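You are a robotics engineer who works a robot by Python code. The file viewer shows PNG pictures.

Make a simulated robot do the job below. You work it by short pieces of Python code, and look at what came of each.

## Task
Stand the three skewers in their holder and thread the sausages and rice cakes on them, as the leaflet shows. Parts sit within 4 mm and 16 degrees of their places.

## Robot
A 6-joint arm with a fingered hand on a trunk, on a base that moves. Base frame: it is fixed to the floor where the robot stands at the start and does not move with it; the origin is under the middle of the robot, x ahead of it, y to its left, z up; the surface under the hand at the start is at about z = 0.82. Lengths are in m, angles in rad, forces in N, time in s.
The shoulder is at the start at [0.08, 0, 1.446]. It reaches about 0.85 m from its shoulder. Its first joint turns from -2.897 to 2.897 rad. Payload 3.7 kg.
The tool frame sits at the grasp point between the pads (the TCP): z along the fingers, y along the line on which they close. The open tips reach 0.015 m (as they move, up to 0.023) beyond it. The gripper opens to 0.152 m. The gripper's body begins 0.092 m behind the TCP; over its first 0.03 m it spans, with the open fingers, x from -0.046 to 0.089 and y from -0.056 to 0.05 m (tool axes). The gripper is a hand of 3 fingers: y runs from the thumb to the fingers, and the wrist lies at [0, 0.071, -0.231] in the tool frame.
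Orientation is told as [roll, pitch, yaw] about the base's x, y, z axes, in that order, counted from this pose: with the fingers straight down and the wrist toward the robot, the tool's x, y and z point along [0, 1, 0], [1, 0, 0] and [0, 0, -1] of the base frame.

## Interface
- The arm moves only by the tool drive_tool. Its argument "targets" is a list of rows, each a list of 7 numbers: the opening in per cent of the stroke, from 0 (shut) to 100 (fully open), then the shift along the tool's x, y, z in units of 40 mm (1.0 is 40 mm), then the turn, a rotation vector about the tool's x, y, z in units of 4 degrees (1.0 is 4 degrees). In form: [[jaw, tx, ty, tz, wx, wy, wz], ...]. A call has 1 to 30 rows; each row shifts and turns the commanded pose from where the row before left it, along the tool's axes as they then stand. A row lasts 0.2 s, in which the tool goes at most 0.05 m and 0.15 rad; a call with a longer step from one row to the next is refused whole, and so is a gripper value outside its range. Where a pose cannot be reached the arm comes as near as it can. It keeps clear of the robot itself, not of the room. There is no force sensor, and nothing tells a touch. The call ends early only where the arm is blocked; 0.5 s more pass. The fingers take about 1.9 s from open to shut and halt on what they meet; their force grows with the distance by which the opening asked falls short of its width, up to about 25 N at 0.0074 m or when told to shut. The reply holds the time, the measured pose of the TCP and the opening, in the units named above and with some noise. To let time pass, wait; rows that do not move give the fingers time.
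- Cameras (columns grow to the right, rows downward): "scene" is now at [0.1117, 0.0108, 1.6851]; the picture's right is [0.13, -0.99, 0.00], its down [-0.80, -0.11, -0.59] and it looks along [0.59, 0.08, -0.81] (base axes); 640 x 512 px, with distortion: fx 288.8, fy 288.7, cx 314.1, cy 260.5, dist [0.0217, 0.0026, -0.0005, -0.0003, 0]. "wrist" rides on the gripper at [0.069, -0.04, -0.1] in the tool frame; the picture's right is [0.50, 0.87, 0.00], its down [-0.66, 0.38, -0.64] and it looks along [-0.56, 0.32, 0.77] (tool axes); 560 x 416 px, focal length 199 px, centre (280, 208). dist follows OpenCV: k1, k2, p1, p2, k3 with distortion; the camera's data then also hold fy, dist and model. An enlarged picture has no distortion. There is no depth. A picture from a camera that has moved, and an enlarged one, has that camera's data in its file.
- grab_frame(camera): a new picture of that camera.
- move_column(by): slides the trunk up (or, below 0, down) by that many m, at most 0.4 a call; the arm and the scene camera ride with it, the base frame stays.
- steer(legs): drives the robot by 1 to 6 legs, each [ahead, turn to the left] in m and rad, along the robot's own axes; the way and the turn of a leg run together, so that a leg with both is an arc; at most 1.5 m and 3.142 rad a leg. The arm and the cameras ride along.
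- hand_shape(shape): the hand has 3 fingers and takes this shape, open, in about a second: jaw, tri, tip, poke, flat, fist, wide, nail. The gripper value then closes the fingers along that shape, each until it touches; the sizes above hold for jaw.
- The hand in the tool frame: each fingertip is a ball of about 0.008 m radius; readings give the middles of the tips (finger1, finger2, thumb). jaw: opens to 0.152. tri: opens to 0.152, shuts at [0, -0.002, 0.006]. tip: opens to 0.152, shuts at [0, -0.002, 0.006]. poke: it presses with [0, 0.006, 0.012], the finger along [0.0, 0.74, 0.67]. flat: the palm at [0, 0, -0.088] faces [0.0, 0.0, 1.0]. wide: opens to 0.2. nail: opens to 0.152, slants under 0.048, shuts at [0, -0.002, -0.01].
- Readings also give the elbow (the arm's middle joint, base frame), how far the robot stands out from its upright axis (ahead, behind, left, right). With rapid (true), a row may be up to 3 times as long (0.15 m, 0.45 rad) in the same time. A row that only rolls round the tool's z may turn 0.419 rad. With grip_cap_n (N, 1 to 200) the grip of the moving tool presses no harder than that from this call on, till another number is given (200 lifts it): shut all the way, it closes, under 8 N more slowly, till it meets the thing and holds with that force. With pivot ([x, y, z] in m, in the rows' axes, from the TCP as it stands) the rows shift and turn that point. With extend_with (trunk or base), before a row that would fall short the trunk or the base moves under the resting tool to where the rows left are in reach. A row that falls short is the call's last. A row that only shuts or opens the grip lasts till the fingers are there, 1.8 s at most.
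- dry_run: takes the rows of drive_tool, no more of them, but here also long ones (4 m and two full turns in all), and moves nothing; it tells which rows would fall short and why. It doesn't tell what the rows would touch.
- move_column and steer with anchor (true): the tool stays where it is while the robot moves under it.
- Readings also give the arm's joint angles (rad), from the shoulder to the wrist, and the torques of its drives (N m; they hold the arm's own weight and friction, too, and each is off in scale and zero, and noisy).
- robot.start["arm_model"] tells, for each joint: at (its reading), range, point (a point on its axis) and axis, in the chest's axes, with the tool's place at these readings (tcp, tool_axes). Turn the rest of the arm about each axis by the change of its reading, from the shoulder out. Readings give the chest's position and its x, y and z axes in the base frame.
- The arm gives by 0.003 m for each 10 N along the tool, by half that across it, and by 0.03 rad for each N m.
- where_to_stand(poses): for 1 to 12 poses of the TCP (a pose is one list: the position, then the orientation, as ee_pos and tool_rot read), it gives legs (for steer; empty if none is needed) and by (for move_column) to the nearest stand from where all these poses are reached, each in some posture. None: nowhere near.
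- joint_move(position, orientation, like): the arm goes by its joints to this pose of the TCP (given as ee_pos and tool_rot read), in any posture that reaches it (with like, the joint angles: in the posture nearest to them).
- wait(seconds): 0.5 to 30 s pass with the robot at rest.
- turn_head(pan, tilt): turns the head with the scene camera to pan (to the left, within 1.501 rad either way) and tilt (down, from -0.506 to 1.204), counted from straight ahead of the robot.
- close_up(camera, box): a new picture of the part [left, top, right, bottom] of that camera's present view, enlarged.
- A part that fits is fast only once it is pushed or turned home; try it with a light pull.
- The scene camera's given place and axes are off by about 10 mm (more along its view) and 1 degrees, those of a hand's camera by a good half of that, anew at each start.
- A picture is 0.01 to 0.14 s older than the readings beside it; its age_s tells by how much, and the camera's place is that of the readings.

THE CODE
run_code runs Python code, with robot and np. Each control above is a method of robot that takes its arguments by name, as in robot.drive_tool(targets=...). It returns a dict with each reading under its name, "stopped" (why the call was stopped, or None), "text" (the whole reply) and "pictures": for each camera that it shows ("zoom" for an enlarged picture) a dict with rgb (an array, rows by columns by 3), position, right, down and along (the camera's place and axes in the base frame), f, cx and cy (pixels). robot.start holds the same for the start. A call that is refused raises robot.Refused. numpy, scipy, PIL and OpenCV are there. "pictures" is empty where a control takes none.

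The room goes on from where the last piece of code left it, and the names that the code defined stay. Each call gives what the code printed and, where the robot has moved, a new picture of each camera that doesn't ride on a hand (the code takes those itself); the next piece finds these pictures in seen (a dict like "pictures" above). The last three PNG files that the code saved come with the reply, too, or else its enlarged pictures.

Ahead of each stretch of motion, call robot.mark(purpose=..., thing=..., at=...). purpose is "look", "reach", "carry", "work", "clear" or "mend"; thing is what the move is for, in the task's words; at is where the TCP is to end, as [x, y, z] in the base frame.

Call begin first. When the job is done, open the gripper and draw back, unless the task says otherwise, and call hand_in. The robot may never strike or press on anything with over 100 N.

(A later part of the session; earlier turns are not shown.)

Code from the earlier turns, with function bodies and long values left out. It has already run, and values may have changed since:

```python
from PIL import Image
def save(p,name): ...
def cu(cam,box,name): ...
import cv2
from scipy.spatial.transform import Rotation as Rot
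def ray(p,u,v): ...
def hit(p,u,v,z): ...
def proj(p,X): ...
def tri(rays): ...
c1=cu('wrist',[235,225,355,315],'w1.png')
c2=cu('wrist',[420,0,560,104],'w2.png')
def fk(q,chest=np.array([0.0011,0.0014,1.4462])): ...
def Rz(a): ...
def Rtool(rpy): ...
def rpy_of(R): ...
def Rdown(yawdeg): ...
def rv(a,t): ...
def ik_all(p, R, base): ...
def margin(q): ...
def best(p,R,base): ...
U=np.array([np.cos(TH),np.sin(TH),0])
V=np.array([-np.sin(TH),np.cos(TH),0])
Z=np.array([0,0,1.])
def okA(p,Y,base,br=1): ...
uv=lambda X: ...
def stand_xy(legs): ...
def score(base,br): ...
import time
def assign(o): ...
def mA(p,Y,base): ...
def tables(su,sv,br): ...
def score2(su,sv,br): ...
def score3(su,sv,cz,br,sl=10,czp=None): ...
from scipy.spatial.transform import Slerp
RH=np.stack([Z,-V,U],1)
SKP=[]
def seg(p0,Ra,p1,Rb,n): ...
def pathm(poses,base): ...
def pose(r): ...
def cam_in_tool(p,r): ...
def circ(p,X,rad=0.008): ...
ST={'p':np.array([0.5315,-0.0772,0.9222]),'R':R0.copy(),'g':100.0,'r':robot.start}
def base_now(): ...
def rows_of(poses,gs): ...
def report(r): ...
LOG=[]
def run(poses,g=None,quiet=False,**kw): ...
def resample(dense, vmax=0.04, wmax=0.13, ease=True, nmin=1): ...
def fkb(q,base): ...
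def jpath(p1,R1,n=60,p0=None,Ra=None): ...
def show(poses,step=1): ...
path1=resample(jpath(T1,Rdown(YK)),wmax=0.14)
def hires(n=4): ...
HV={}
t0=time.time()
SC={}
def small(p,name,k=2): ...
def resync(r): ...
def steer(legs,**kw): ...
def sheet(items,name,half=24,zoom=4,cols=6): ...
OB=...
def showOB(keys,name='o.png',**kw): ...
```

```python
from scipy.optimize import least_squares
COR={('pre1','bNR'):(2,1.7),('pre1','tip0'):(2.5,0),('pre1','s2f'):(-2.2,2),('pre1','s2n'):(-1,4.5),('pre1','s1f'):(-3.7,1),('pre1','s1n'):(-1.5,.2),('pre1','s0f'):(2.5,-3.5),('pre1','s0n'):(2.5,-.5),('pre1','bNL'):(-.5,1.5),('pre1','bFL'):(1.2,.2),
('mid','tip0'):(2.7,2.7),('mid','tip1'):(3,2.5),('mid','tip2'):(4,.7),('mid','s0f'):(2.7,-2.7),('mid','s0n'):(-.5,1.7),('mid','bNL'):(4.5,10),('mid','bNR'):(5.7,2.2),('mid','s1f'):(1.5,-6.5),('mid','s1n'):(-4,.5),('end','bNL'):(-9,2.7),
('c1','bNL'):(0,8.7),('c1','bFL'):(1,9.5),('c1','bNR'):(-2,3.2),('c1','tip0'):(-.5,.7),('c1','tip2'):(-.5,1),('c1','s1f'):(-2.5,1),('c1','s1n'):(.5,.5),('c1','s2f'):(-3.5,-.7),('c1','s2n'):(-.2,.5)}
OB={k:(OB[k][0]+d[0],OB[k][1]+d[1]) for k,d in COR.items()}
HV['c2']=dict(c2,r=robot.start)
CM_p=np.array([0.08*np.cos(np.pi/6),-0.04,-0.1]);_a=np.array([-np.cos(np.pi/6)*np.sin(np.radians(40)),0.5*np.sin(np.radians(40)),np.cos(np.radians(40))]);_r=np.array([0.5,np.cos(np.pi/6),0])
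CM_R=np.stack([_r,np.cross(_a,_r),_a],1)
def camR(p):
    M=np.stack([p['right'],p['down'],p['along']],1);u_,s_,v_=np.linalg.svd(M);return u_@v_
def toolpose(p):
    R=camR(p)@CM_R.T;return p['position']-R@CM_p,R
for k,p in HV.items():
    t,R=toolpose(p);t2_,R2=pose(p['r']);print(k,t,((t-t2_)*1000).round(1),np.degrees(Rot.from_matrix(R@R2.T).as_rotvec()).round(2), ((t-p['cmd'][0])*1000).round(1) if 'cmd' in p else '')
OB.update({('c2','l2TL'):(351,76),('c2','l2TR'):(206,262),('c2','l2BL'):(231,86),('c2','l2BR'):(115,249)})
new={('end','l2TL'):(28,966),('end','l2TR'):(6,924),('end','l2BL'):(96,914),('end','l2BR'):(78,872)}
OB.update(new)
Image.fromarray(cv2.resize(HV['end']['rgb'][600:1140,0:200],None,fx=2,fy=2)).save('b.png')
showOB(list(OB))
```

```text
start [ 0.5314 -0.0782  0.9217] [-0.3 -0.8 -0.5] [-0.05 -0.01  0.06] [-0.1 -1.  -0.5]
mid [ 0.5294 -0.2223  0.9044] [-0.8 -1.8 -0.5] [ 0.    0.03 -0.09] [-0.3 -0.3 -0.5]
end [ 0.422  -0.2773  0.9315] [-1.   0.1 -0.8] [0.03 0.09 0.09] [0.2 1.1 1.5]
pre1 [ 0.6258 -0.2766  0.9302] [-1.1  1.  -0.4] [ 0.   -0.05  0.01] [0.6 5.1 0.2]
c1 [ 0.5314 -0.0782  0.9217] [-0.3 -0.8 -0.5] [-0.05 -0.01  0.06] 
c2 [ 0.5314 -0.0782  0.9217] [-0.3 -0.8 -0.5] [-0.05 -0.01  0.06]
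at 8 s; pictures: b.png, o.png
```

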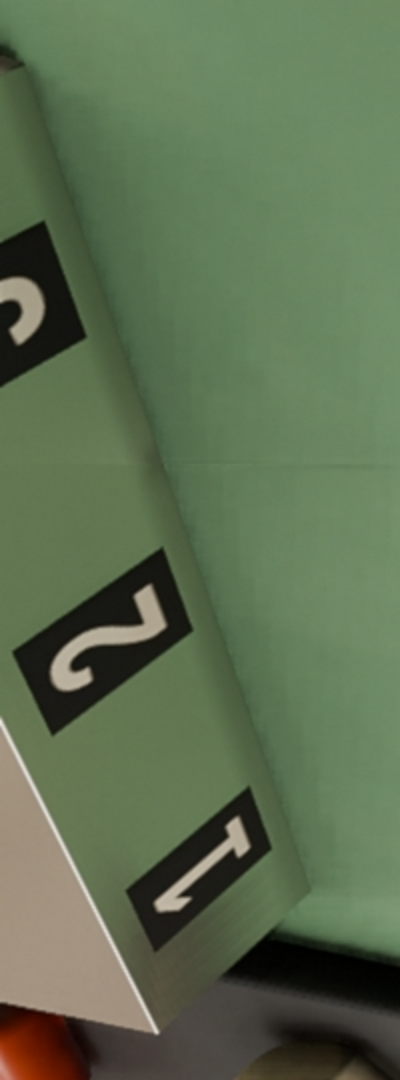

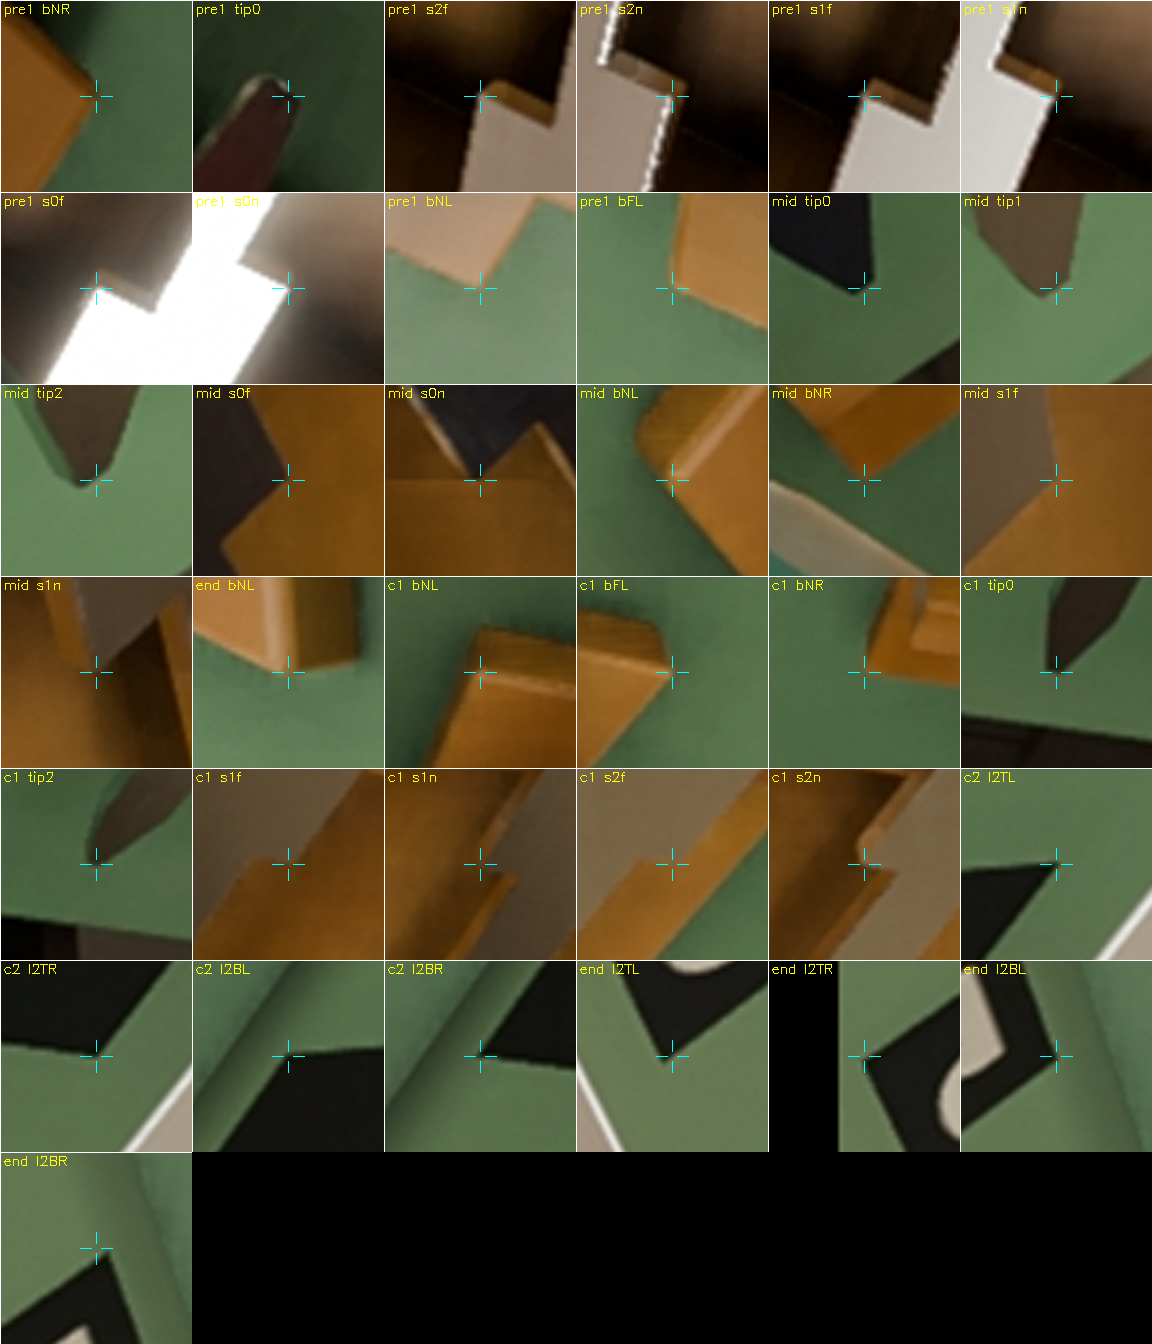

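```python
OB.update({('end','l2TL'):(26,967.7),('end','l2TR'):(6,925),('end','l2BL'):(96,914.7),('end','l2BR'):(81.3,873.3),('c2','l2TL'):(352,75.7)})
VIEW={'c1':'start','c2':'start'}
STAND={'start':0,'mid':0,'end':0,'pre1':1}
CAL=dict(dp=np.zeros(3),dr=np.zeros(3),fs=1.0)
def corrected(p,cal=None,dv=np.zeros(6)):
    cal=cal or CAL
    t,R=toolpose(p);t=t+dv[:3];R=Rot.from_rotvec(dv[3:]).as_matrix()@R
    Rc=R@CM_R@Rot.from_rotvec(cal['dr']).as_matrix()
    q=dict(p);q.update(position=t+R@(CM_p+cal['dp']),right=Rc[:,0],down=Rc[:,1],along=Rc[:,2],f=p['f']*cal['fs'],cx=p['cx']-0.5,cy=p['cy']-0.5);return q
def BA(extra=None,sp=0.0003,sr=0.0007,verbose=True):
    global CAL,PTS,DV
    names=sorted({k[1] for k in OB});views=sorted({VIEW.get(k[0],k[0]) for k in OB});nst=max(STAND.values())
    names=[n for n in names if sum(k[1]==n for k in OB)>1]
    X0=[tri([ray(corrected(HV[k[0]]),*OB[k]) for k in OB if k[1]==n])[0] for n in names]
    def unpack(x):
        cal=dict(dp=x[:3],dr=x[3:6],fs=1+x[6]);dv=x[7:7+6*len(views)].reshape(-1,6);o=7+6*len(views)
        ds=np.vstack([np.zeros(4),x[o:o+4*nst].reshape(-1,4)]);X=x[o+4*nst:].reshape(-1,3)
        return cal,dv,ds,dict(zip(names,X))
    def f(x,det=False):
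        cal,dv,ds,X=unpack(x);res=[];cams={}
        for k in OB:
            if k[1] not in X: continue
            if k[0] not in cams:
                v=VIEW.get(k[0],k[0]);d=dv[views.index(v)].copy();s=ds[STAND[v]];d[:3]+=s[:3];d[5]+=s[3]
                cams[k[0]]=corrected(HV[k[0]],cal,d)
            res+=list((proj(cams[k[0]],X[k[1]])-OB[k])/0.8)
            if det and np.hypot(*res[-2:])>1.8: print(k,np.round(res[-2:],1))
        if det: print('rms',np.sqrt(np.mean(np.square(res))))
        res+=list(cal['dp']/0.006)+list(cal['dr']/0.01)+[x[6]/0.003]+list((dv/([sp]*3+[sr]*3)).ravel())+list((ds[1:]/[0.0015,0.0015,0.0007,0.002]).ravel())
        if extra: res+=extra(X,cal)
        return np.array(res)
    x0=np.r_[CAL['dp'],CAL['dr'],CAL['fs']-1,np.zeros(6*len(views)+4*nst),np.ravel(X0)]
    s=least_squares(f,x0,x_scale=0.001,loss='soft_l1',f_scale=2);f(s.x,True)
    CAL,dv,ds,PTS=unpack(s.x);DV=dict(zip(views,dv));sd=np.sqrt(np.diag(np.linalg.inv(s.jac.T@s.jac)))
    print('dp mm',CAL['dp']*1000,'+-',sd[:3]*1000,'dr deg',np.degrees(CAL['dr']),'+-',np.degrees(sd[3:6]),'fs',CAL['fs'],'stands',ds[1:]*1000)
    if verbose:
        for v in views: print(v,(DV[v]*1000).round(2))
        for n in names: print(n,uv(PTS[n]),PTS[n][2].round(4))
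def level(X,ns,sg=0.0002):
    z=np.array([X[n][2] for n in ns if n in X]);return list((z-z.mean())/sg)
def extra1(X,cal):
    return level(X,['tip0','tip1','tip2','s0f','s0n','s1f','s1n','s2f','s2n'],0.0003)+level(X,['bNL','bNR','bFL'])+level(X,['l2TL','l2TR'])+level(X,['l2BL','l2BR'])+list((X['l2TL']-X['l2BL'])[:2]/0.0002)+list((X['l2TR']-X['l2BR'])[:2]/0.0002)
BA(extra1)
def overlay_tips(p,name,box=(800,560,1400,1060)):
    q=corrected(p);t,R=toolpose(p);im=p['rgb'].copy()
    for ft in p['r']['fingertips']: cv2.polylines(im,[circ(q,t+R@np.array(ft)).astype(np.int32)],True,(255,0,0),1)
    Image.fromarray(im[box[1]:box[3],box[0]:box[2]]).save(name)
overlay_tips(HV['pre1'],'a.png');overlay_tips(HV['start'],'b.png',(350,400,1850,1200))
```

```text
rms 0.4675342894694941
dp mm [ 6.0688  1.0929 -4.1091] +- [1.015  0.9864 1.8816] dr deg [-0.5342  0.2492  0.1864] +- [0.0823 0.1963 0.2129] fs 0.9998571850178148 stands [[-0.5466  0.0842 -0.9712  1.0237]]
end [ 0.07 -0.06 -0.03 -0.1  -0.06 -0.06]
mid [-0.12  0.01  0.08 -0.04 -0.03 -0.11]
pre1 [-0.02  0.   -0.15  0.03  0.09  0.12]
start [ 0.06  0.05  0.09 -0.05  0.05  0.05]
bFL [ 0.6731 -0.3258] 0.8268
bNL [ 0.5358 -0.3277] 0.8267
bNR [ 0.5382 -0.5045] 0.8267
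l2BL [ 0.6177 -0.0471] 0.827
l2BR [ 0.6177 -0.0726] 0.8271
l2TL [ 0.6177 -0.0471] 0.8524
l2TR [ 0.6177 -0.0726] 0.8523
s0f [ 0.5683 -0.3681] 0.8433
s0n [ 0.5531 -0.3684] 0.8433
s1f [ 0.6171 -0.3672] 0.8433
s1n [ 0.6017 -0.3674] 0.8431
s2f [ 0.6532 -0.3657] 0.8434
s2n [ 0.6378 -0.366 ] 0.8433
tip0 [ 0.5624 -0.5065] 0.8433
tip2 [ 0.6475 -0.5043] 0.8433
at 8 s; pictures: a.png, b.png
```

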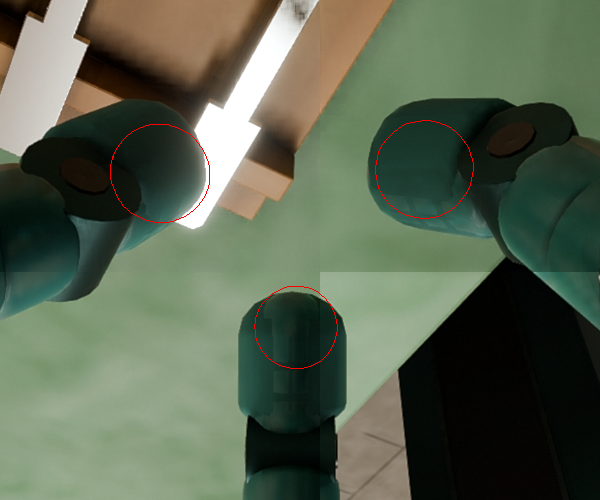

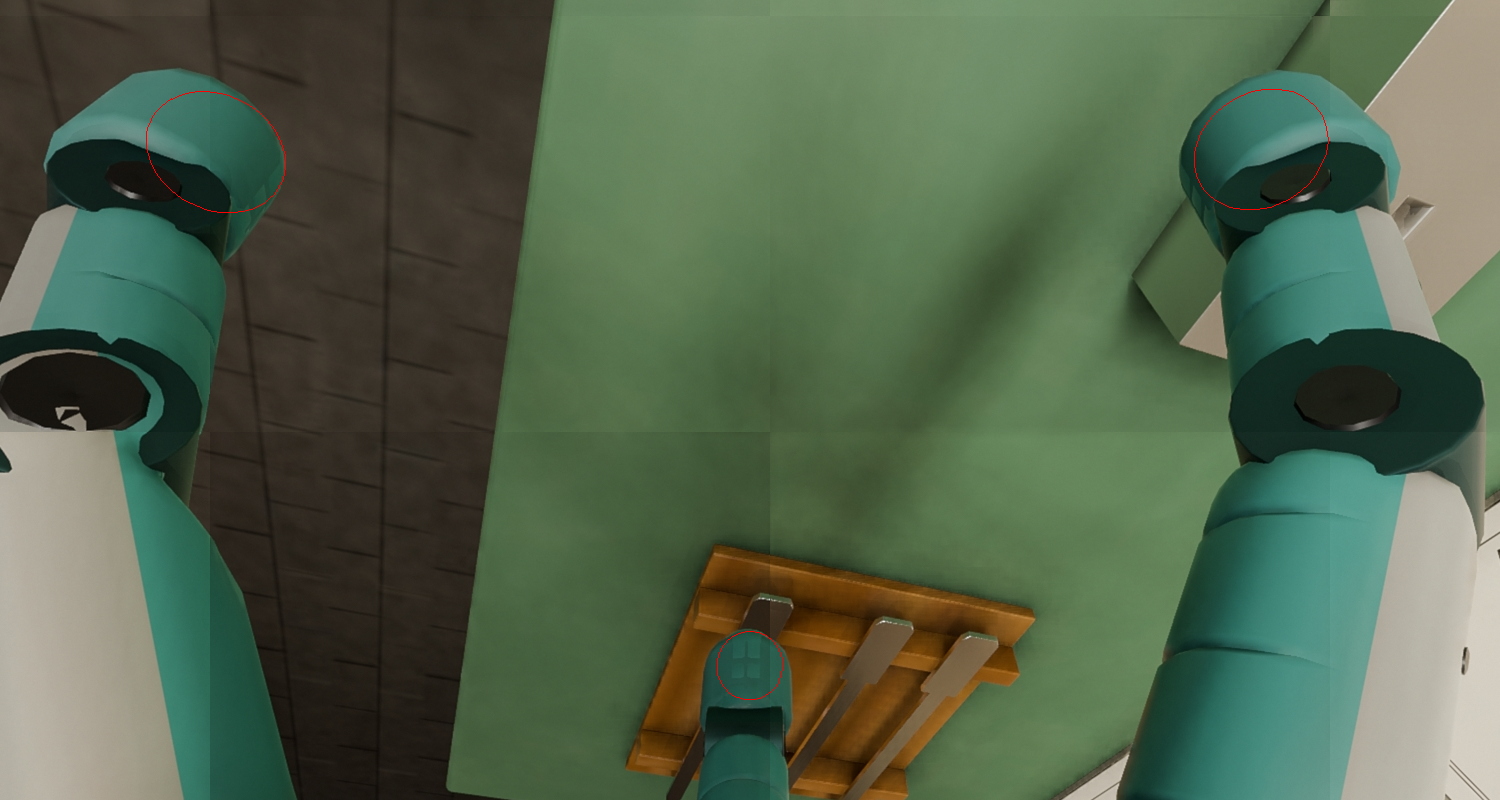

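```python
def truepose():
    return toolpose(robot.grab_frame(camera='wrist')['pictures']['wrist'])
def report(r):
    t,R=truepose();ST['tp']=(t,R);e=t-ST['p']
    print('t',r['time'],'stop',r['stopped'],'uvz',uv(t),t[2].round(4),'err uvz mm',(np.r_[uv(e),e[2]]*1000).round(1),'rot err',np.degrees(Rot.from_matrix(R@ST['R'].T).as_rotvec()).round(2),'gap',r['finger_gap'],'chest',r['chest position'][2])
    print('  q',r['joint angles'],'tips',r['fingertips'])
def W3(u,v,z): return u*U+v*V+z*Z
def line(p1,R1=None,n=20):
    return seg(ST['p'],ST['R'],np.array(p1),ST['R'] if R1 is None else R1,n)
def spline(pts,Rs=None,n=24,r=0.03):
    # corner-rounded polyline from the present pose; rotation spread by Rs (one per point)
    pts=[ST['p']]+[np.array(x) for x in pts];Rs=[ST['R']]+(list(Rs) if Rs is not None else [ST['R']]*(len(pts)-1))
    d=np.r_[0,np.cumsum([np.linalg.norm(pts[i+1]-pts[i])+1e-6 for i in range(len(pts)-1)])]
    s=np.linspace(0,d[-1],max(50,int(d[-1]/0.002)));ps=np.stack([np.interp(s,d,np.array(pts)[:,k]) for k in range(3)],1)
    k=int(min(r,d[-1]/3)/(s[1]-s[0]))
    if k>0 and len(pts)>2:
        ext=np.vstack([2*ps[0]-ps[k:0:-1],ps,2*ps[-1]-ps[-2:-k-2:-1]]);ker=np.hanning(2*k+3)[1:-1];ker/=ker.sum()
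        ps=np.stack([np.convolve(ext[:,j],ker,'valid') for j in range(3)],1)
    sl=Slerp(d,Rot.from_matrix(Rs));return [(p,R) for p,R in zip(ps,sl(np.clip(s,0,d[-1])).as_matrix())]
t,R=truepose();ST['p']=t-np.array([0.2,1.1,1.5])*1e-3;ST['R']=R
YK=12.3+180
sh0=(PTS['s0f']+PTS['s0n'])/2;dk=Rdown(YK)[:,0]
def skgrasp(sh):
    p=sh+0.058*dk+0.0053*Rdown(YK)[:,1];p[2]=0.848;return p
G=skgrasp(sh0);print(uv(G))
robot.mark(purpose='reach',thing='first skewer',at=G.tolist())
run(resample(spline([G+0.035*Z,G],[Rdown(YK)]*2,r=0.02),vmax=0.02),22)
HV['g1']=hires();small(HV['g1'],'a.png')
```

```text
[ 0.5561 -0.4263]
t 9.7 stop None uvz [ 0.5568 -0.4263] 0.85 err uvz mm [0.7 0.  2. ] rot err [ 0.16  0.06 -0.02] gap 0.0332 chest 1.445
  q [0.857, 0.414, 0.0, 1.038, 0.663, -1.162, 1.892] tips [[0.0214, 0.0129, 0.0066], [-0.0208, 0.0121, 0.0064], [-0.0003, -0.0246, 0.0057]]
at 10 s; pictures: scene, a.png
```

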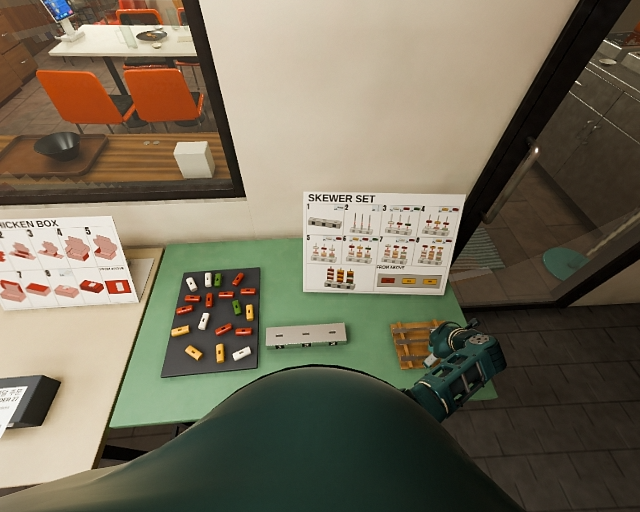

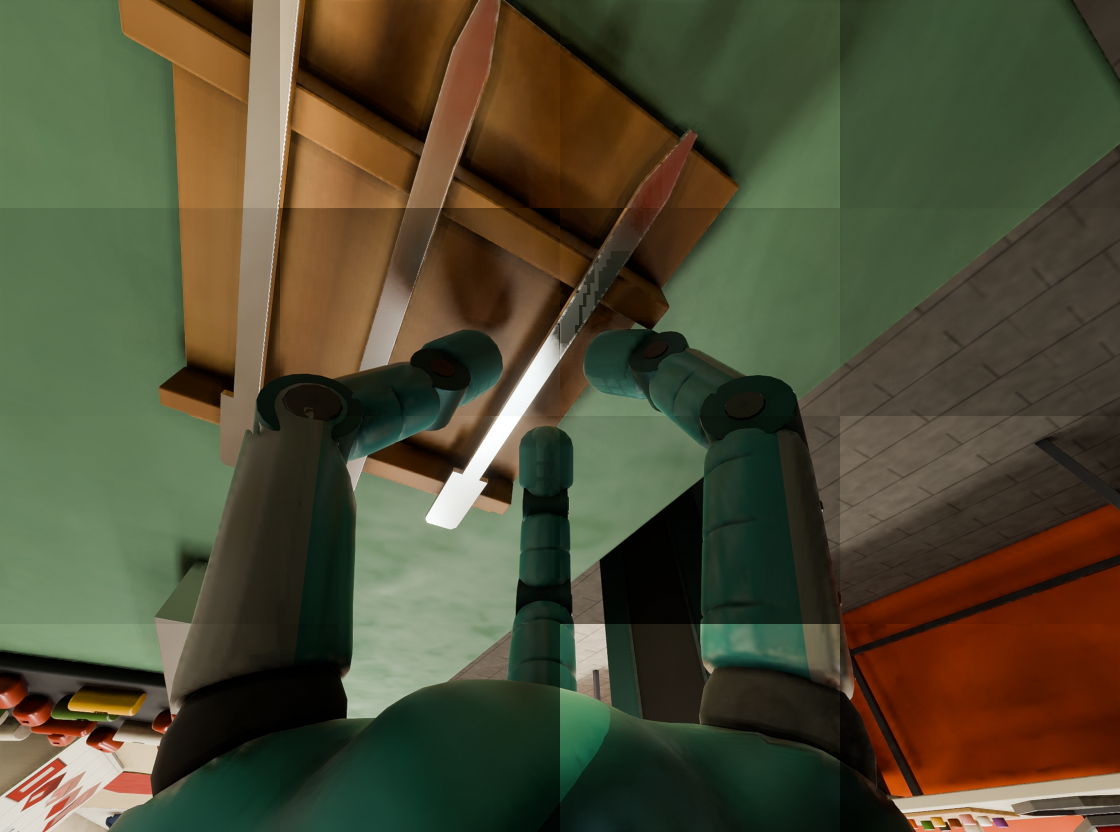

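```python
def predict(view,names,st=None,**kw):
    if st is not None: STAND[view]=st
    q=corrected(HV[view])
    for n in names: OB[(view,n)]=tuple(proj(q,PTS[n]))
    showOB([(view,n) for n in names],**kw)
def fix(view,d):
    for n,c in d.items():
        if c is None: OB.pop((view,n),None)
        else: OB[(view,n)]=(OB[(view,n)][0]+c[0]/4,OB[(view,n)][1]+c[1]/4)
predict('g1',['tip0','s0f','s0n','bNR','s2f'],1)
```

```text
at 10 s; pictures: o.png
```

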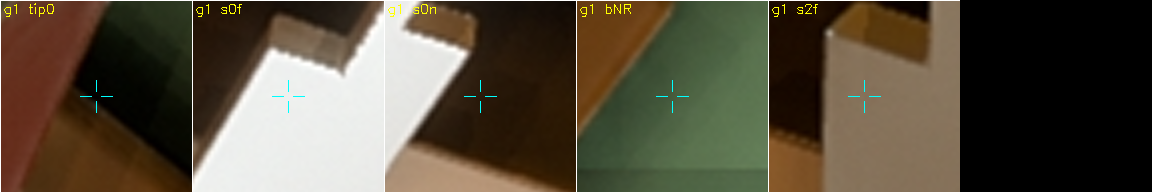

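```python
print({n:OB[('g1',n)] for n in ['tip0','s0f','s0n','bNR','s2f']})
fix('g1',{'s0f':(-17,-50),'s0n':(-9,-45),'s2f':(-35,-63)})
OB[('g1','tip0')]=(1388,266);OB[('g1','bNR')]=(1474,378)
showOB([('g1',n) for n in ['tip0','s0f','s0n','bNR','s2f']])
```

```text
{'tip0': (np.float64(1390.1111746138831), np.float64(297.4743189235097)), 's0f': (np.float64(910.3446664267462), np.float64(954.330894461727)), 's0n': (np.float64(977.2222159324115), np.float64(976.9858597706941)), 'bNR': (np.float64(1476.114506705043), np.float64(397.36988498227043)), 's2f': (np.float64(450.6660246799721), np.float64(802.836093021849))}
at 10 s; pictures: o.png
```

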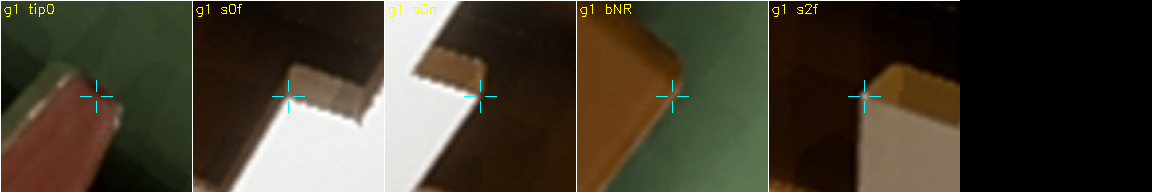

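```python
fix('g1',{'tip0':(4,-5),'bNR':(0,-3)})
BA(extra1)
overlay_tips(HV['g1'],'a.png')
```

```text
('pre1', 'tip0') [-0.6 -3. ]
('c1', 's2f') [1.9 0. ]
rms 0.634857215092031
dp mm [ 8.4397  0.2506 -4.0719] +- [0.8834 1.0033 1.9071] dr deg [-0.4538  0.5542 -0.1722] +- [0.0792 0.1958 0.2105] fs 0.9979319885566834 stands [[ 2.1663  1.6955 -0.4256  1.0502]]
end [ 0.07 -0.19 -0.09 -0.13  0.02 -0.25]
g1 [-0.5   0.51  0.28 -0.08 -0.   -0.17]
mid [-0.38 -0.06  0.06 -0.01  0.03 -0.22]
pre1 [ 0.7  -0.39 -0.4  -0.02 -0.06  0.3 ]
start [ 0.18  0.19  0.11 -0.15 -0.05  0.35]
bFL [ 0.678  -0.3248] 0.8235
bNL [ 0.5383 -0.3279] 0.8234
bNR [ 0.5422 -0.5077] 0.8234
l2BL [ 0.6194 -0.0419] 0.8235
l2BR [ 0.6196 -0.0678] 0.8236
l2TL [ 0.6194 -0.0419] 0.8493
l2TR [ 0.6196 -0.0679] 0.8493
s0f [ 0.5717 -0.3688] 0.8401
s0n [ 0.5561 -0.3692] 0.8402
s1f [ 0.6214 -0.3674] 0.8402
s1n [ 0.6057 -0.3677] 0.84
s2f [ 0.6581 -0.3656] 0.8403
s2n [ 0.6424 -0.366 ] 0.8402
tip0 [ 0.5669 -0.5099] 0.84
tip2 [ 0.6534 -0.5065] 0.8401
at 10 s; pictures: a.png
```

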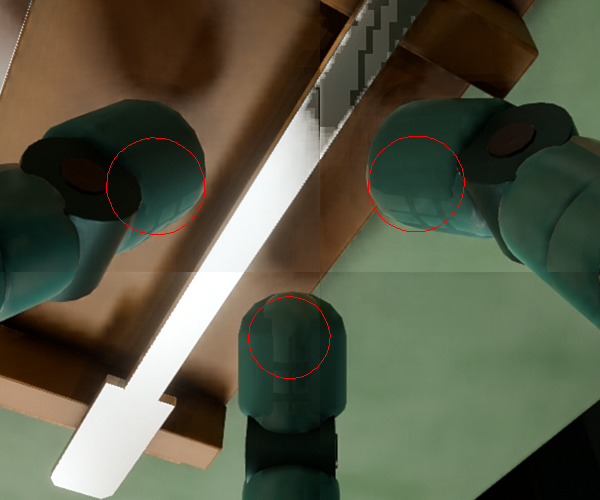

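```python
def toolcam(cal,f=795.3):
    Rc=CM_R@Rot.from_rotvec(cal['dr']).as_matrix()
    return dict(position=CM_p+cal['dp'],right=Rc[:,0],down=Rc[:,1],along=Rc[:,2],f=f*cal['fs'],cx=1119.5,cy=831.5)
def tipsat(r): return [np.array([r*.866,r*.5,0.0062]),np.array([-r*.866,r*.5,0.0062]),np.array([0,-r,0.0062])]
def fingres(cal):
    q=toolcam(cal);res=[]
    for r_,f2,th,f1,sc in((0.0841,(1098,1029),(636,468.5),(1530,470.5),(4.3,7.5)),(0.0246,(1092.5,852),(1003,659),(1168,658),(5.2,6.2))):
        c1_,c2_,ct=[circ(q,x) for x in tipsat(r_)]
        res+=[((c2_[:,0].min()+c2_[:,0].max())/2-f2[0])/1.5,((c2_[:,1].min()-f2[1])/sc[0]-0.3)/0.6]
        gl,gr=th[0]-ct[:,0].max(),c1_[:,0].min()-f1[0]
        res+=[(gl-gr)/4,((gl+gr)/2/sc[1]-0.6)/0.6,((ct[:,1].min()-th[1])-(c1_[:,1].min()-f1[1]))/3]
    return res
def extra2(X,cal): return extra1(X,cal)+fingres(cal)
for sp,sr in((0.0002,0.0005),(0.0006,0.0015)):
    BA(extra2,sp,sr);print(np.round(fingres(CAL),1))
    q=corrected(HV['g1'],None,DV['g1'])
```

```text
('pre1', 'tip0') [-0.9 -3.5]
('pre1', 's1f') [ 1.8 -0. ]
('c1', 's2f') [ 2.1 -0.2]
rms 0.706888746465541
dp mm [ 7.2714  0.7866 -4.5243] +- [0.4447 0.3939 0.5557] dr deg [-0.4677  0.4201  0.0421] +- [0.065  0.0847 0.0899] fs 0.9970403315109265 stands [[ 1.2055  0.4866 -0.061   1.5068]]
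end [ 0.05 -0.14 -0.06 -0.1   0.02 -0.2 ]
g1 [-0.59  0.46  0.41  0.01 -0.02 -0.1 ]
mid [-0.25 -0.06  0.04 -0.03  0.05 -0.22]
pre1 [ 0.73 -0.43 -0.42 -0.1  -0.07  0.19]
start [ 0.16  0.2   0.02 -0.06 -0.05  0.41]
bFL [ 0.6766 -0.3256] 0.825
bNL [ 0.5373 -0.328 ] 0.825
bNR [ 0.5405 -0.5074] 0.825
l2BL [ 0.6193 -0.044 ] 0.8252
l2BR [ 0.6193 -0.0697] 0.8253
l2TL [ 0.6193 -0.044 ] 0.8508
l2TR [ 0.6193 -0.0698] 0.8508
s0f [ 0.5705 -0.369 ] 0.8415
s0n [ 0.5549 -0.3693] 0.8416
s1f [ 0.6199 -0.3678] 0.8417
s1n [ 0.6043 -0.368 ] 0.8415
s2f [ 0.6566 -0.3662] 0.8417
s2n [ 0.6409 -0.3665] 0.8417
tip0 [ 0.5652 -0.5096] 0.8414
tip2 [ 0.6515 -0.5068] 0.8416
[-1.2  0.7  0.4 -0.7 -0.1 -0.5 -0.2 -1.1 -1.7 -0.4]
('pre1', 'bNR') [-0.5  1.9]
('pre1', 'tip0') [-0.4 -2.2]
rms 0.5827513419570024
dp mm [ 7.128   1.2088 -4.3681] +- [0.5909 0.4989 0.6615] dr deg [-0.4796  0.2767  0.0988] +- [0.0936 0.1138 0.1016] fs 0.9989696907587965 stands [[ 0.4092  0.4535 -0.2132  0.5573]]
end [ 0.08 -0.31 -0.21 -0.36  0.04 -0.35]
g1 [-0.71  0.71  0.56 -0.44 -0.07 -0.31]
mid [-0.31 -0.02  0.1  -0.05  0.04 -0.2 ]
pre1 [ 0.81 -0.6  -0.8   0.37  0.19  0.63]
start [ 0.16  0.25  0.28 -0.14  0.04  0.17]
bFL [ 0.6755 -0.326 ] 0.8253
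bNL [ 0.5369 -0.3282] 0.8252
bNR [ 0.5396 -0.5065] 0.8253
l2BL [ 0.6194 -0.0449] 0.8253
l2BR [ 0.6193 -0.0706] 0.8254
l2TL [ 0.6193 -0.0449] 0.8509
l2TR [ 0.6193 -0.0707] 0.8509
s0f [ 0.5698 -0.3691] 0.8419
s0n [ 0.5543 -0.3693] 0.8419
s1f [ 0.6191 -0.368 ] 0.842
s1n [ 0.6035 -0.3682] 0.8418
s2f [ 0.6554 -0.3664] 0.842
s2n [ 0.6399 -0.3667] 0.8419
tip0 [ 0.5641 -0.5088] 0.8418
tip2 [ 0.6499 -0.5063] 0.8419
[-0.5  0.7  0.3 -0.3  0.6 -0.2 -0.5 -1.2 -1.6 -0.3]
at 10 s; pictures: none, as the robot has not moved
```

```python
p=ST['p']+W3(0.0013,0,-0.0037)
run([(p,ST['R']),(p,ST['R']),(p,ST['R'])],[22,20,0],grip_cap_n=10)
def wz(box,name=None):
    p=robot.close_up(camera='wrist',box=box)['pictures']['zoom'];p['r']=ST['r']
    if name: save(p,name)
    return p
HV['g1c']=hires();Image.fromarray(HV['g1c']['rgb'][200:1150,700:1600]).save('a.png')
```

```text
t 11.5 stop None uvz [ 0.5576 -0.4258] 0.8476 err uvz mm [0.2 0.5 3.3] rot err [ 0.07  0.05 -0.02] gap 0.0095 chest 1.445
  q [0.855, 0.419, 0.0, 1.016, 0.667, -1.148, 1.881] tips [[0.0103, 0.0053, 0.0064], [-0.0131, 0.0068, 0.007], [-0.0002, -0.016, 0.0065]]
at 11 s; pictures: scene, a.png
```

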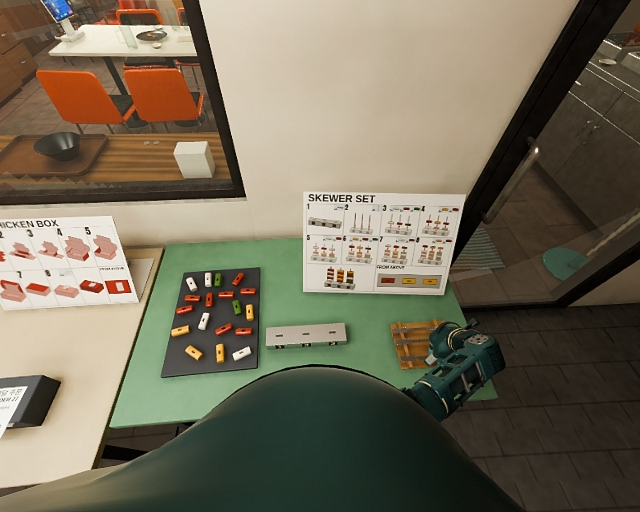

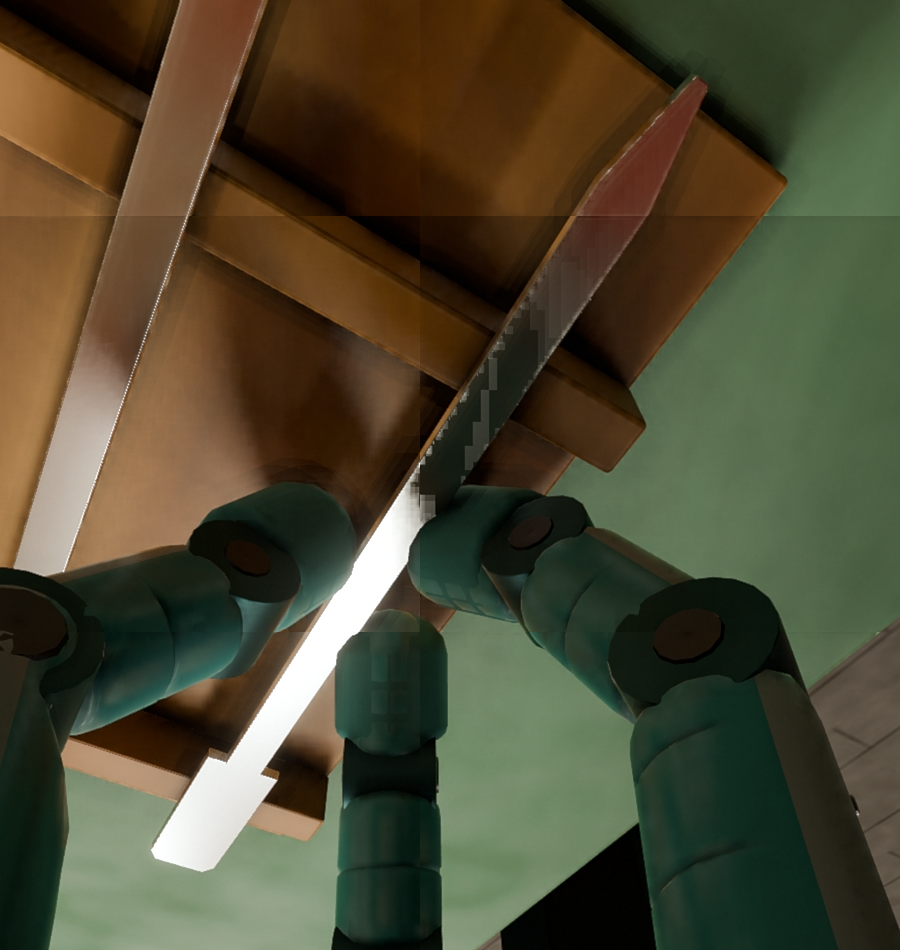

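```python
a=wz([240,160,320,220],'a.png')
STAND['g1c']=1
OB[('g1c','tip0')]=(1402,280);OB[('g1c','s0f')]=(907,957);OB[('g1c','s0n')]=(977,980);OB[('g1c','bNR')]=(1485,383)
showOB([('g1c',n) for n in ['tip0','s0f','s0n','bNR']])
q=corrected(HV['g1c']);t,R=toolpose(HV['g1c'])
for n in ['tip0','s0f','s0n','bNR']:
    print(n,proj(q,PTS[n]),OB[('g1c',n)],R.T@(PTS[n]-t),R.T@(hit(q,*OB[('g1c',n)],PTS[n][2])-t))
overlay_tips(HV['g1c'],'b.png')
```

```text
tip0 [1395.6767  278.8208] (1402, 280) [ 0.0831 -0.0055  0.0057] [ 0.0834 -0.0048  0.0057]
s0f [905.9274 955.4395] (907, 957) [-0.0566 -0.0129  0.0058] [-0.0569 -0.0125  0.0058]
s0n [974.4072 978.727 ] (977, 980) [-0.0565  0.0026  0.0058] [-0.0566  0.0033  0.0058]
bNR [1480.9536  388.4622] (1485, 383) [0.0805 0.0189 0.0222] [0.0813 0.0189 0.0222]
at 11 s; pictures: a.png, o.png, b.png
```

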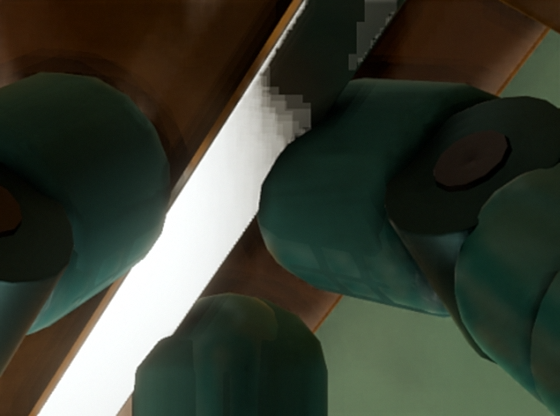

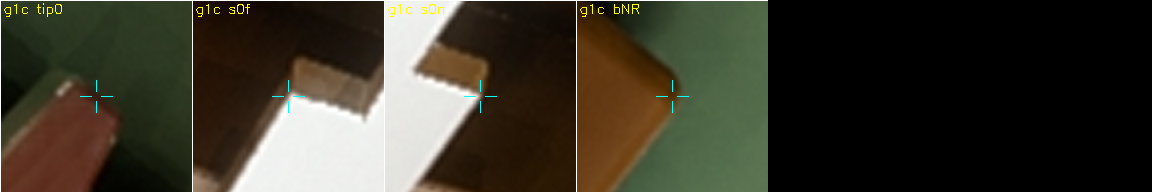

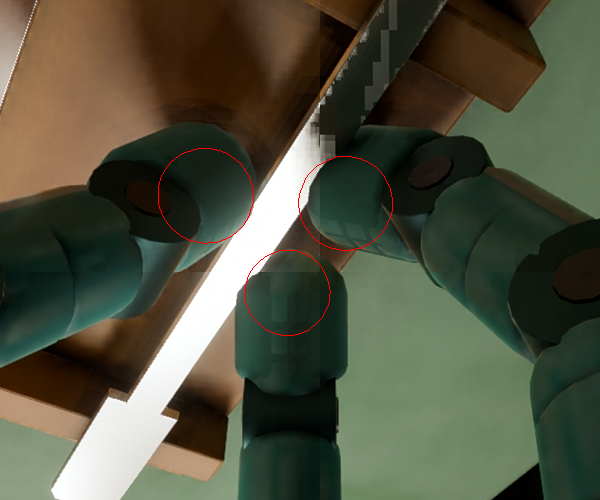

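```python
SLOT=[W3(0.6193+0.0275,-0.0578+0.08*(1-i),0.857) for i in range(3)]
robot.mark(purpose='carry',thing='first skewer',at=(SLOT[0]+0.066*Z).tolist())
p=ST['p'].copy()
run([(p+Z*h,ST['R']) for h in (0.004,0.012,0.026,0.042,0.05)])
HV['l1']=hires();Image.fromarray(HV['l1']['rgb'][200:1150,700:1600]).save('a.png')
```

```text
t 13.1 stop None uvz [ 0.5589 -0.4252] 0.8957 err uvz mm [1.5 1.2 1.4] rot err [ 0.09 -0.03  0.01] gap 0.0089 chest 1.445
  q [0.855, 0.389, 0.0, 1.25, 0.623, -1.312, 2.011] tips [[0.0072, 0.0046, 0.0055], [-0.007, 0.0047, 0.0045], [0.0001, -0.0155, 0.0072]]
at 13 s; pictures: scene, a.png
```

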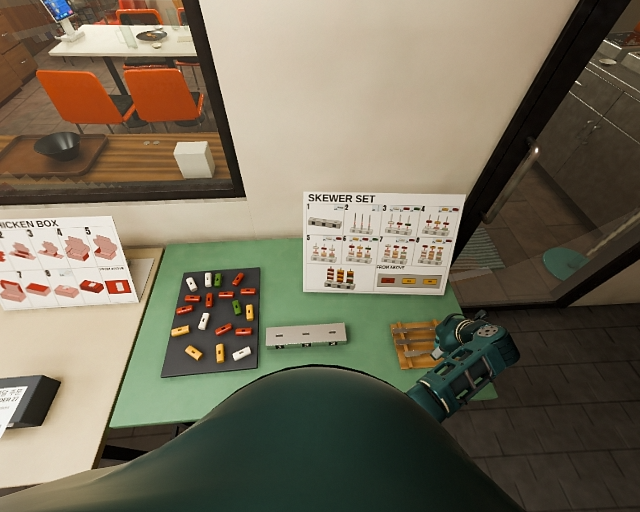

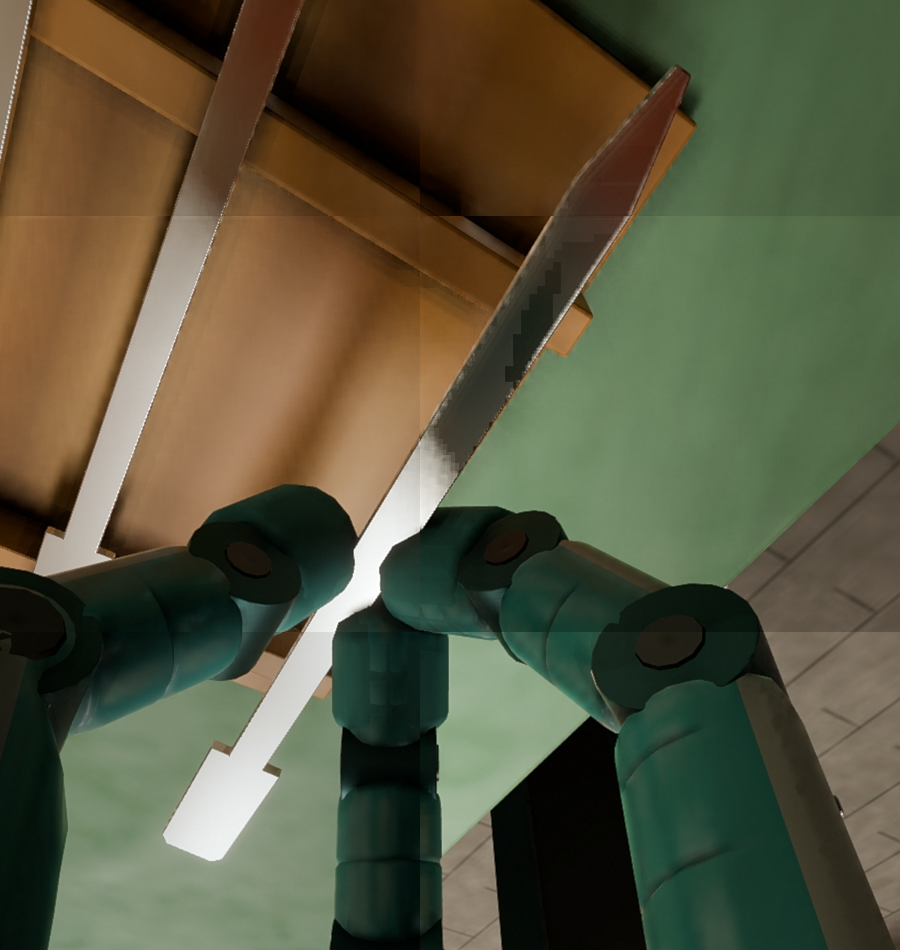

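```python
A=HV['g1c']['rgb'];B=HV['l1']['rgb']
def crop(img,x0,y0,x1,y1,k): return cv2.resize(img[y0:y1,x0:x1],None,fx=k,fy=k,interpolation=cv2.INTER_CUBIC)
Image.fromarray(np.hstack([crop(A,840,930,1000,1090,4),crop(B,840,930,1000,1090,4)])).save('a.png')
Image.fromarray(np.hstack([crop(A,1240,250,1420,450,3.5),crop(B,1240,250,1420,450,3.5)])).save('b.png')
c=wz([240,160,320,220],'c.png')
```

```text
at 13 s; pictures: a.png, b.png, c.png
```

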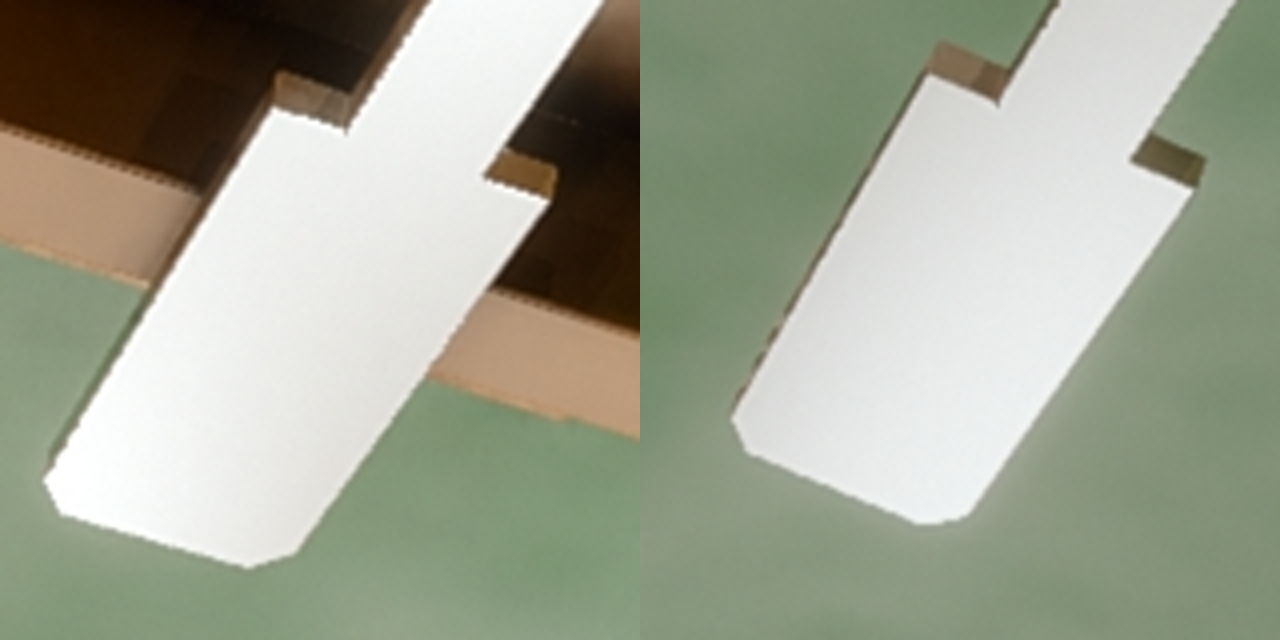

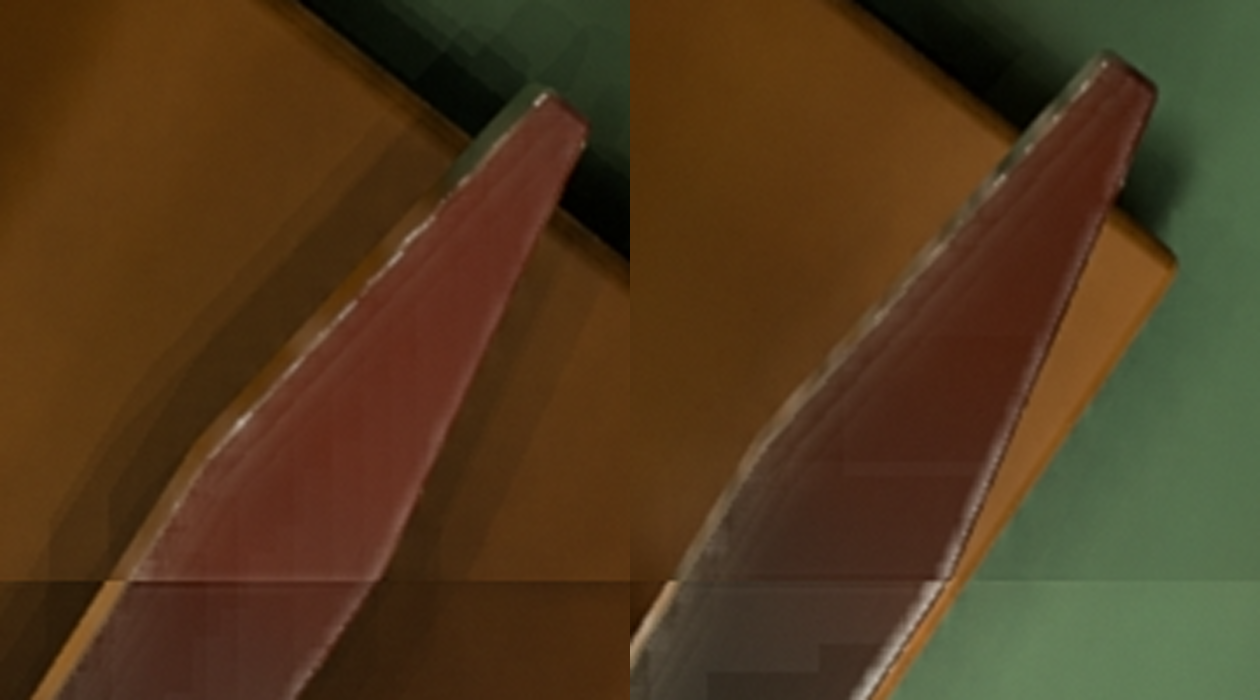

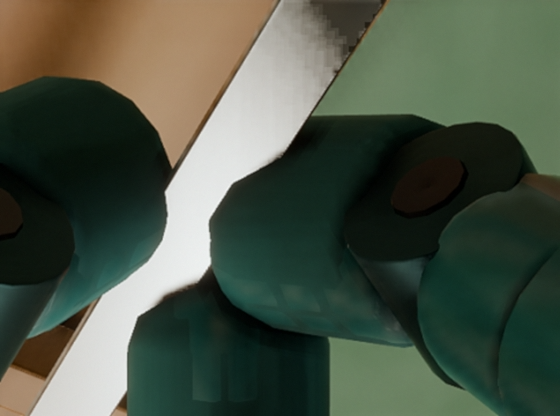

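```python
def px(c,x0,y0,k,off=0): return (x0+(c[0]-off+0.5)/k-0.5,y0+(c[1]+0.5)/k-0.5)
nm=['sf','if','in','sn','ef1','ef2','en2','en1','tf','tn','kf','kn']
A_=[px(c,840,930,4) for c in[(273,108),(347,133),(484,178),(551,200),(44,482),(61,516),(250,568),(297,553)]]+[px(c,1240,250,3.5) for c in[(548,94),(586,133),(205,464),(380,570)]]
B_=[px(c,840,930,4,640) for c in[(927,74),(999,105),(1130,159),(1195,188),(732,418),(747,451),(930,526),(970,516)]]+[px(c,1240,250,3.5,630) for c in[(1112,56),(1155,95),(765,455),(945,580)]]
qt=toolcam(CAL)
for n,a_ in zip(nm,A_): print(n,hit(qt,*a_,0.0058)*1000)
```

```text
sf [-56.7395 -12.4071   5.8   ]
if [-56.7087  -8.3039   5.8   ]
in [-56.5508  -0.5739   5.8   ]
sn [-56.4713   3.2888   5.8   ]
ef1 [-95.567  -12.3212   5.8   ]
ef2 [-98.4817 -10.3427   5.8   ]
en2 [-98.1468   1.4321   5.8   ]
en1 [-95.1881   3.3525   5.8   ]
tf [83.2865 -5.5846  5.8   ]
tn [83.1195 -3.7627  5.8   ]
kf [69.1784 -8.5621  5.8   ]
kn [69.6561 -0.9857  5.8   ]
at 13 s; pictures: none, as the robot has not moved
```

```python
# skewer frame: origin shoulder centre, x to the tip, y across, z like the tool's; marked face at z=-th/2
THK=0.0026
MOD=dict(sf=(0,-7.85),sn=(0,7.85),ef1=(-38.8,-7.85),ef2=(-41.7,-5.9),en2=(-41.7,5.9),en1=(-38.8,7.85),tf=(139.8,-0.9),tn=(139.8,0.9),kf=(126,-3.85),kn=(126,3.85));MOD['if']=(0,-3.87);MOD['in']=(0,3.87)
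MOD={k:np.array([v[0]/1e3,v[1]/1e3,-THK/2]) for k,v in MOD.items()}
def pnp(obs,wts=None,x0=None):
    qt=toolcam(CAL)
    def f(x):
        R=Rot.from_rotvec(x[3:]).as_matrix()
        return np.concatenate([(proj(qt,x[:3]+R@MOD[n])-o)*(0.25 if n[0]=='k' else 0.6 if n[0]=='t' else 1) for n,o in obs.items()])
    s=least_squares(f,np.array([-0.056,-0.005,0.006,0,0,0]) if x0 is None else x0,x_scale=0.001)
    sd=np.sqrt(np.diag(np.linalg.inv(s.jac.T@s.jac)))*0.5
    print('pos mm',s.x[:3]*1000,'rot deg',np.degrees(s.x[3:]),'rms',np.sqrt(np.mean(s.fun**2)).round(2),'sd',sd[:3]*1000,np.degrees(sd[3:]));return s.x
pnp(dict(zip(nm,A_)));XH=pnp(dict(zip(nm,B_)))
```

```text
pos mm [-56.5963  -4.5287   7.0862] rot deg [ 0.8341  0.0126 -0.0775] rms 0.27 sd [0.0495 0.0404 0.0674] [0.4129 0.122  0.0458]
pos mm [-56.8414  -4.0446   9.0154] rot deg [-6.8065  3.6291 -1.7948] rms 0.38 sd [0.0472 0.042  0.0779] [0.4095 0.1276 0.0392]
at 13 s; pictures: none, as the robot has not moved
```

```python
def tool_for_skewer(XH,bottom,yaw=0.0):
    Rs=Rz(np.radians(yaw))@RH;Rin=Rot.from_rotvec(XH[3:]).as_matrix();R=Rs@Rin.T
    b=XH[:3]+Rin@np.array([-0.0417,0,0]);return np.array(bottom)-R@b,R
def chk(poses):
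    m,qs=pathm(poses,base_now());print('rows',len(poses),'margin',round(m,2),'max dq',None if qs is None else np.abs(np.diff(qs,axis=0)).max(0).round(2));return m
p1,R1=tool_for_skewer(XH,SLOT[0]+0.03*Z)
s=Slerp([0,1],Rot.from_matrix([ST['R'],R1]))
mid=W3(0.60,-0.27,0.985)
path=resample(spline([mid,p1],[s(0.42).as_matrix(),R1],r=0.12),vmax=0.035,wmax=0.12)
m=chk(path);show(path,3)
print('lowest tang',min((p+R@np.array([-0.1,0,0]))[2] for p,R in path))
print(robot.dry_run(targets=rows_of(path,[0]*len(path)))['text'])
```

```text
rows 19 margin 0.56 max dq [0.11 0.09 0.   0.16 0.07 0.03 0.17]
[ 0.56  -0.416] 0.9 [   2.    2. -166.] [ 0.85  0.33  0.    1.35  0.65 -1.33  1.99] 0.68
[ 0.577 -0.353] 0.937 [  14.   12. -152.] [ 0.81  0.08  0.    1.75  0.82 -1.35  1.78] 0.66
[ 0.594 -0.29 ] 0.969 [  29.   19. -135.] [ 0.77 -0.12  0.    1.96  1.01 -1.31  1.48] 0.61
[ 0.608 -0.214] 0.984 [  46.   21. -117.] [ 0.68 -0.3   0.    2.01  1.23 -1.23  1.04] 0.56
[ 0.62  -0.132] 0.985 [ 63.  18. -99.] [ 0.49 -0.42  0.    1.92  1.45 -1.15  0.53] 0.65
[ 0.632 -0.049] 0.986 [ 77.  10. -82.] [ 0.2  -0.43  0.    1.76  1.64 -1.06  0.04] 0.72
[0.642 0.016] 0.986 [ 86.   2. -72.] [-0.04 -0.37  0.    1.62  1.75 -1.01 -0.3 ] 0.78
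lowest tang 0.8860599359949999
would fall short: row 13, 14, 15, 16, 17, 18, 19 (row 13: the arm would meet the robot's body; short by 0.025 m and 0.105 rad; another posture of the arm reaches the last pose; with extend_with the robot looks for a place from which the rows are in reach)
fingertips at the last pose, as now bent (base frame): [[0.632, 0.143, 0.995], [0.63, 0.143, 0.981], [0.628, 0.161, 0.988]]
at 13 s; pictures: scene
```

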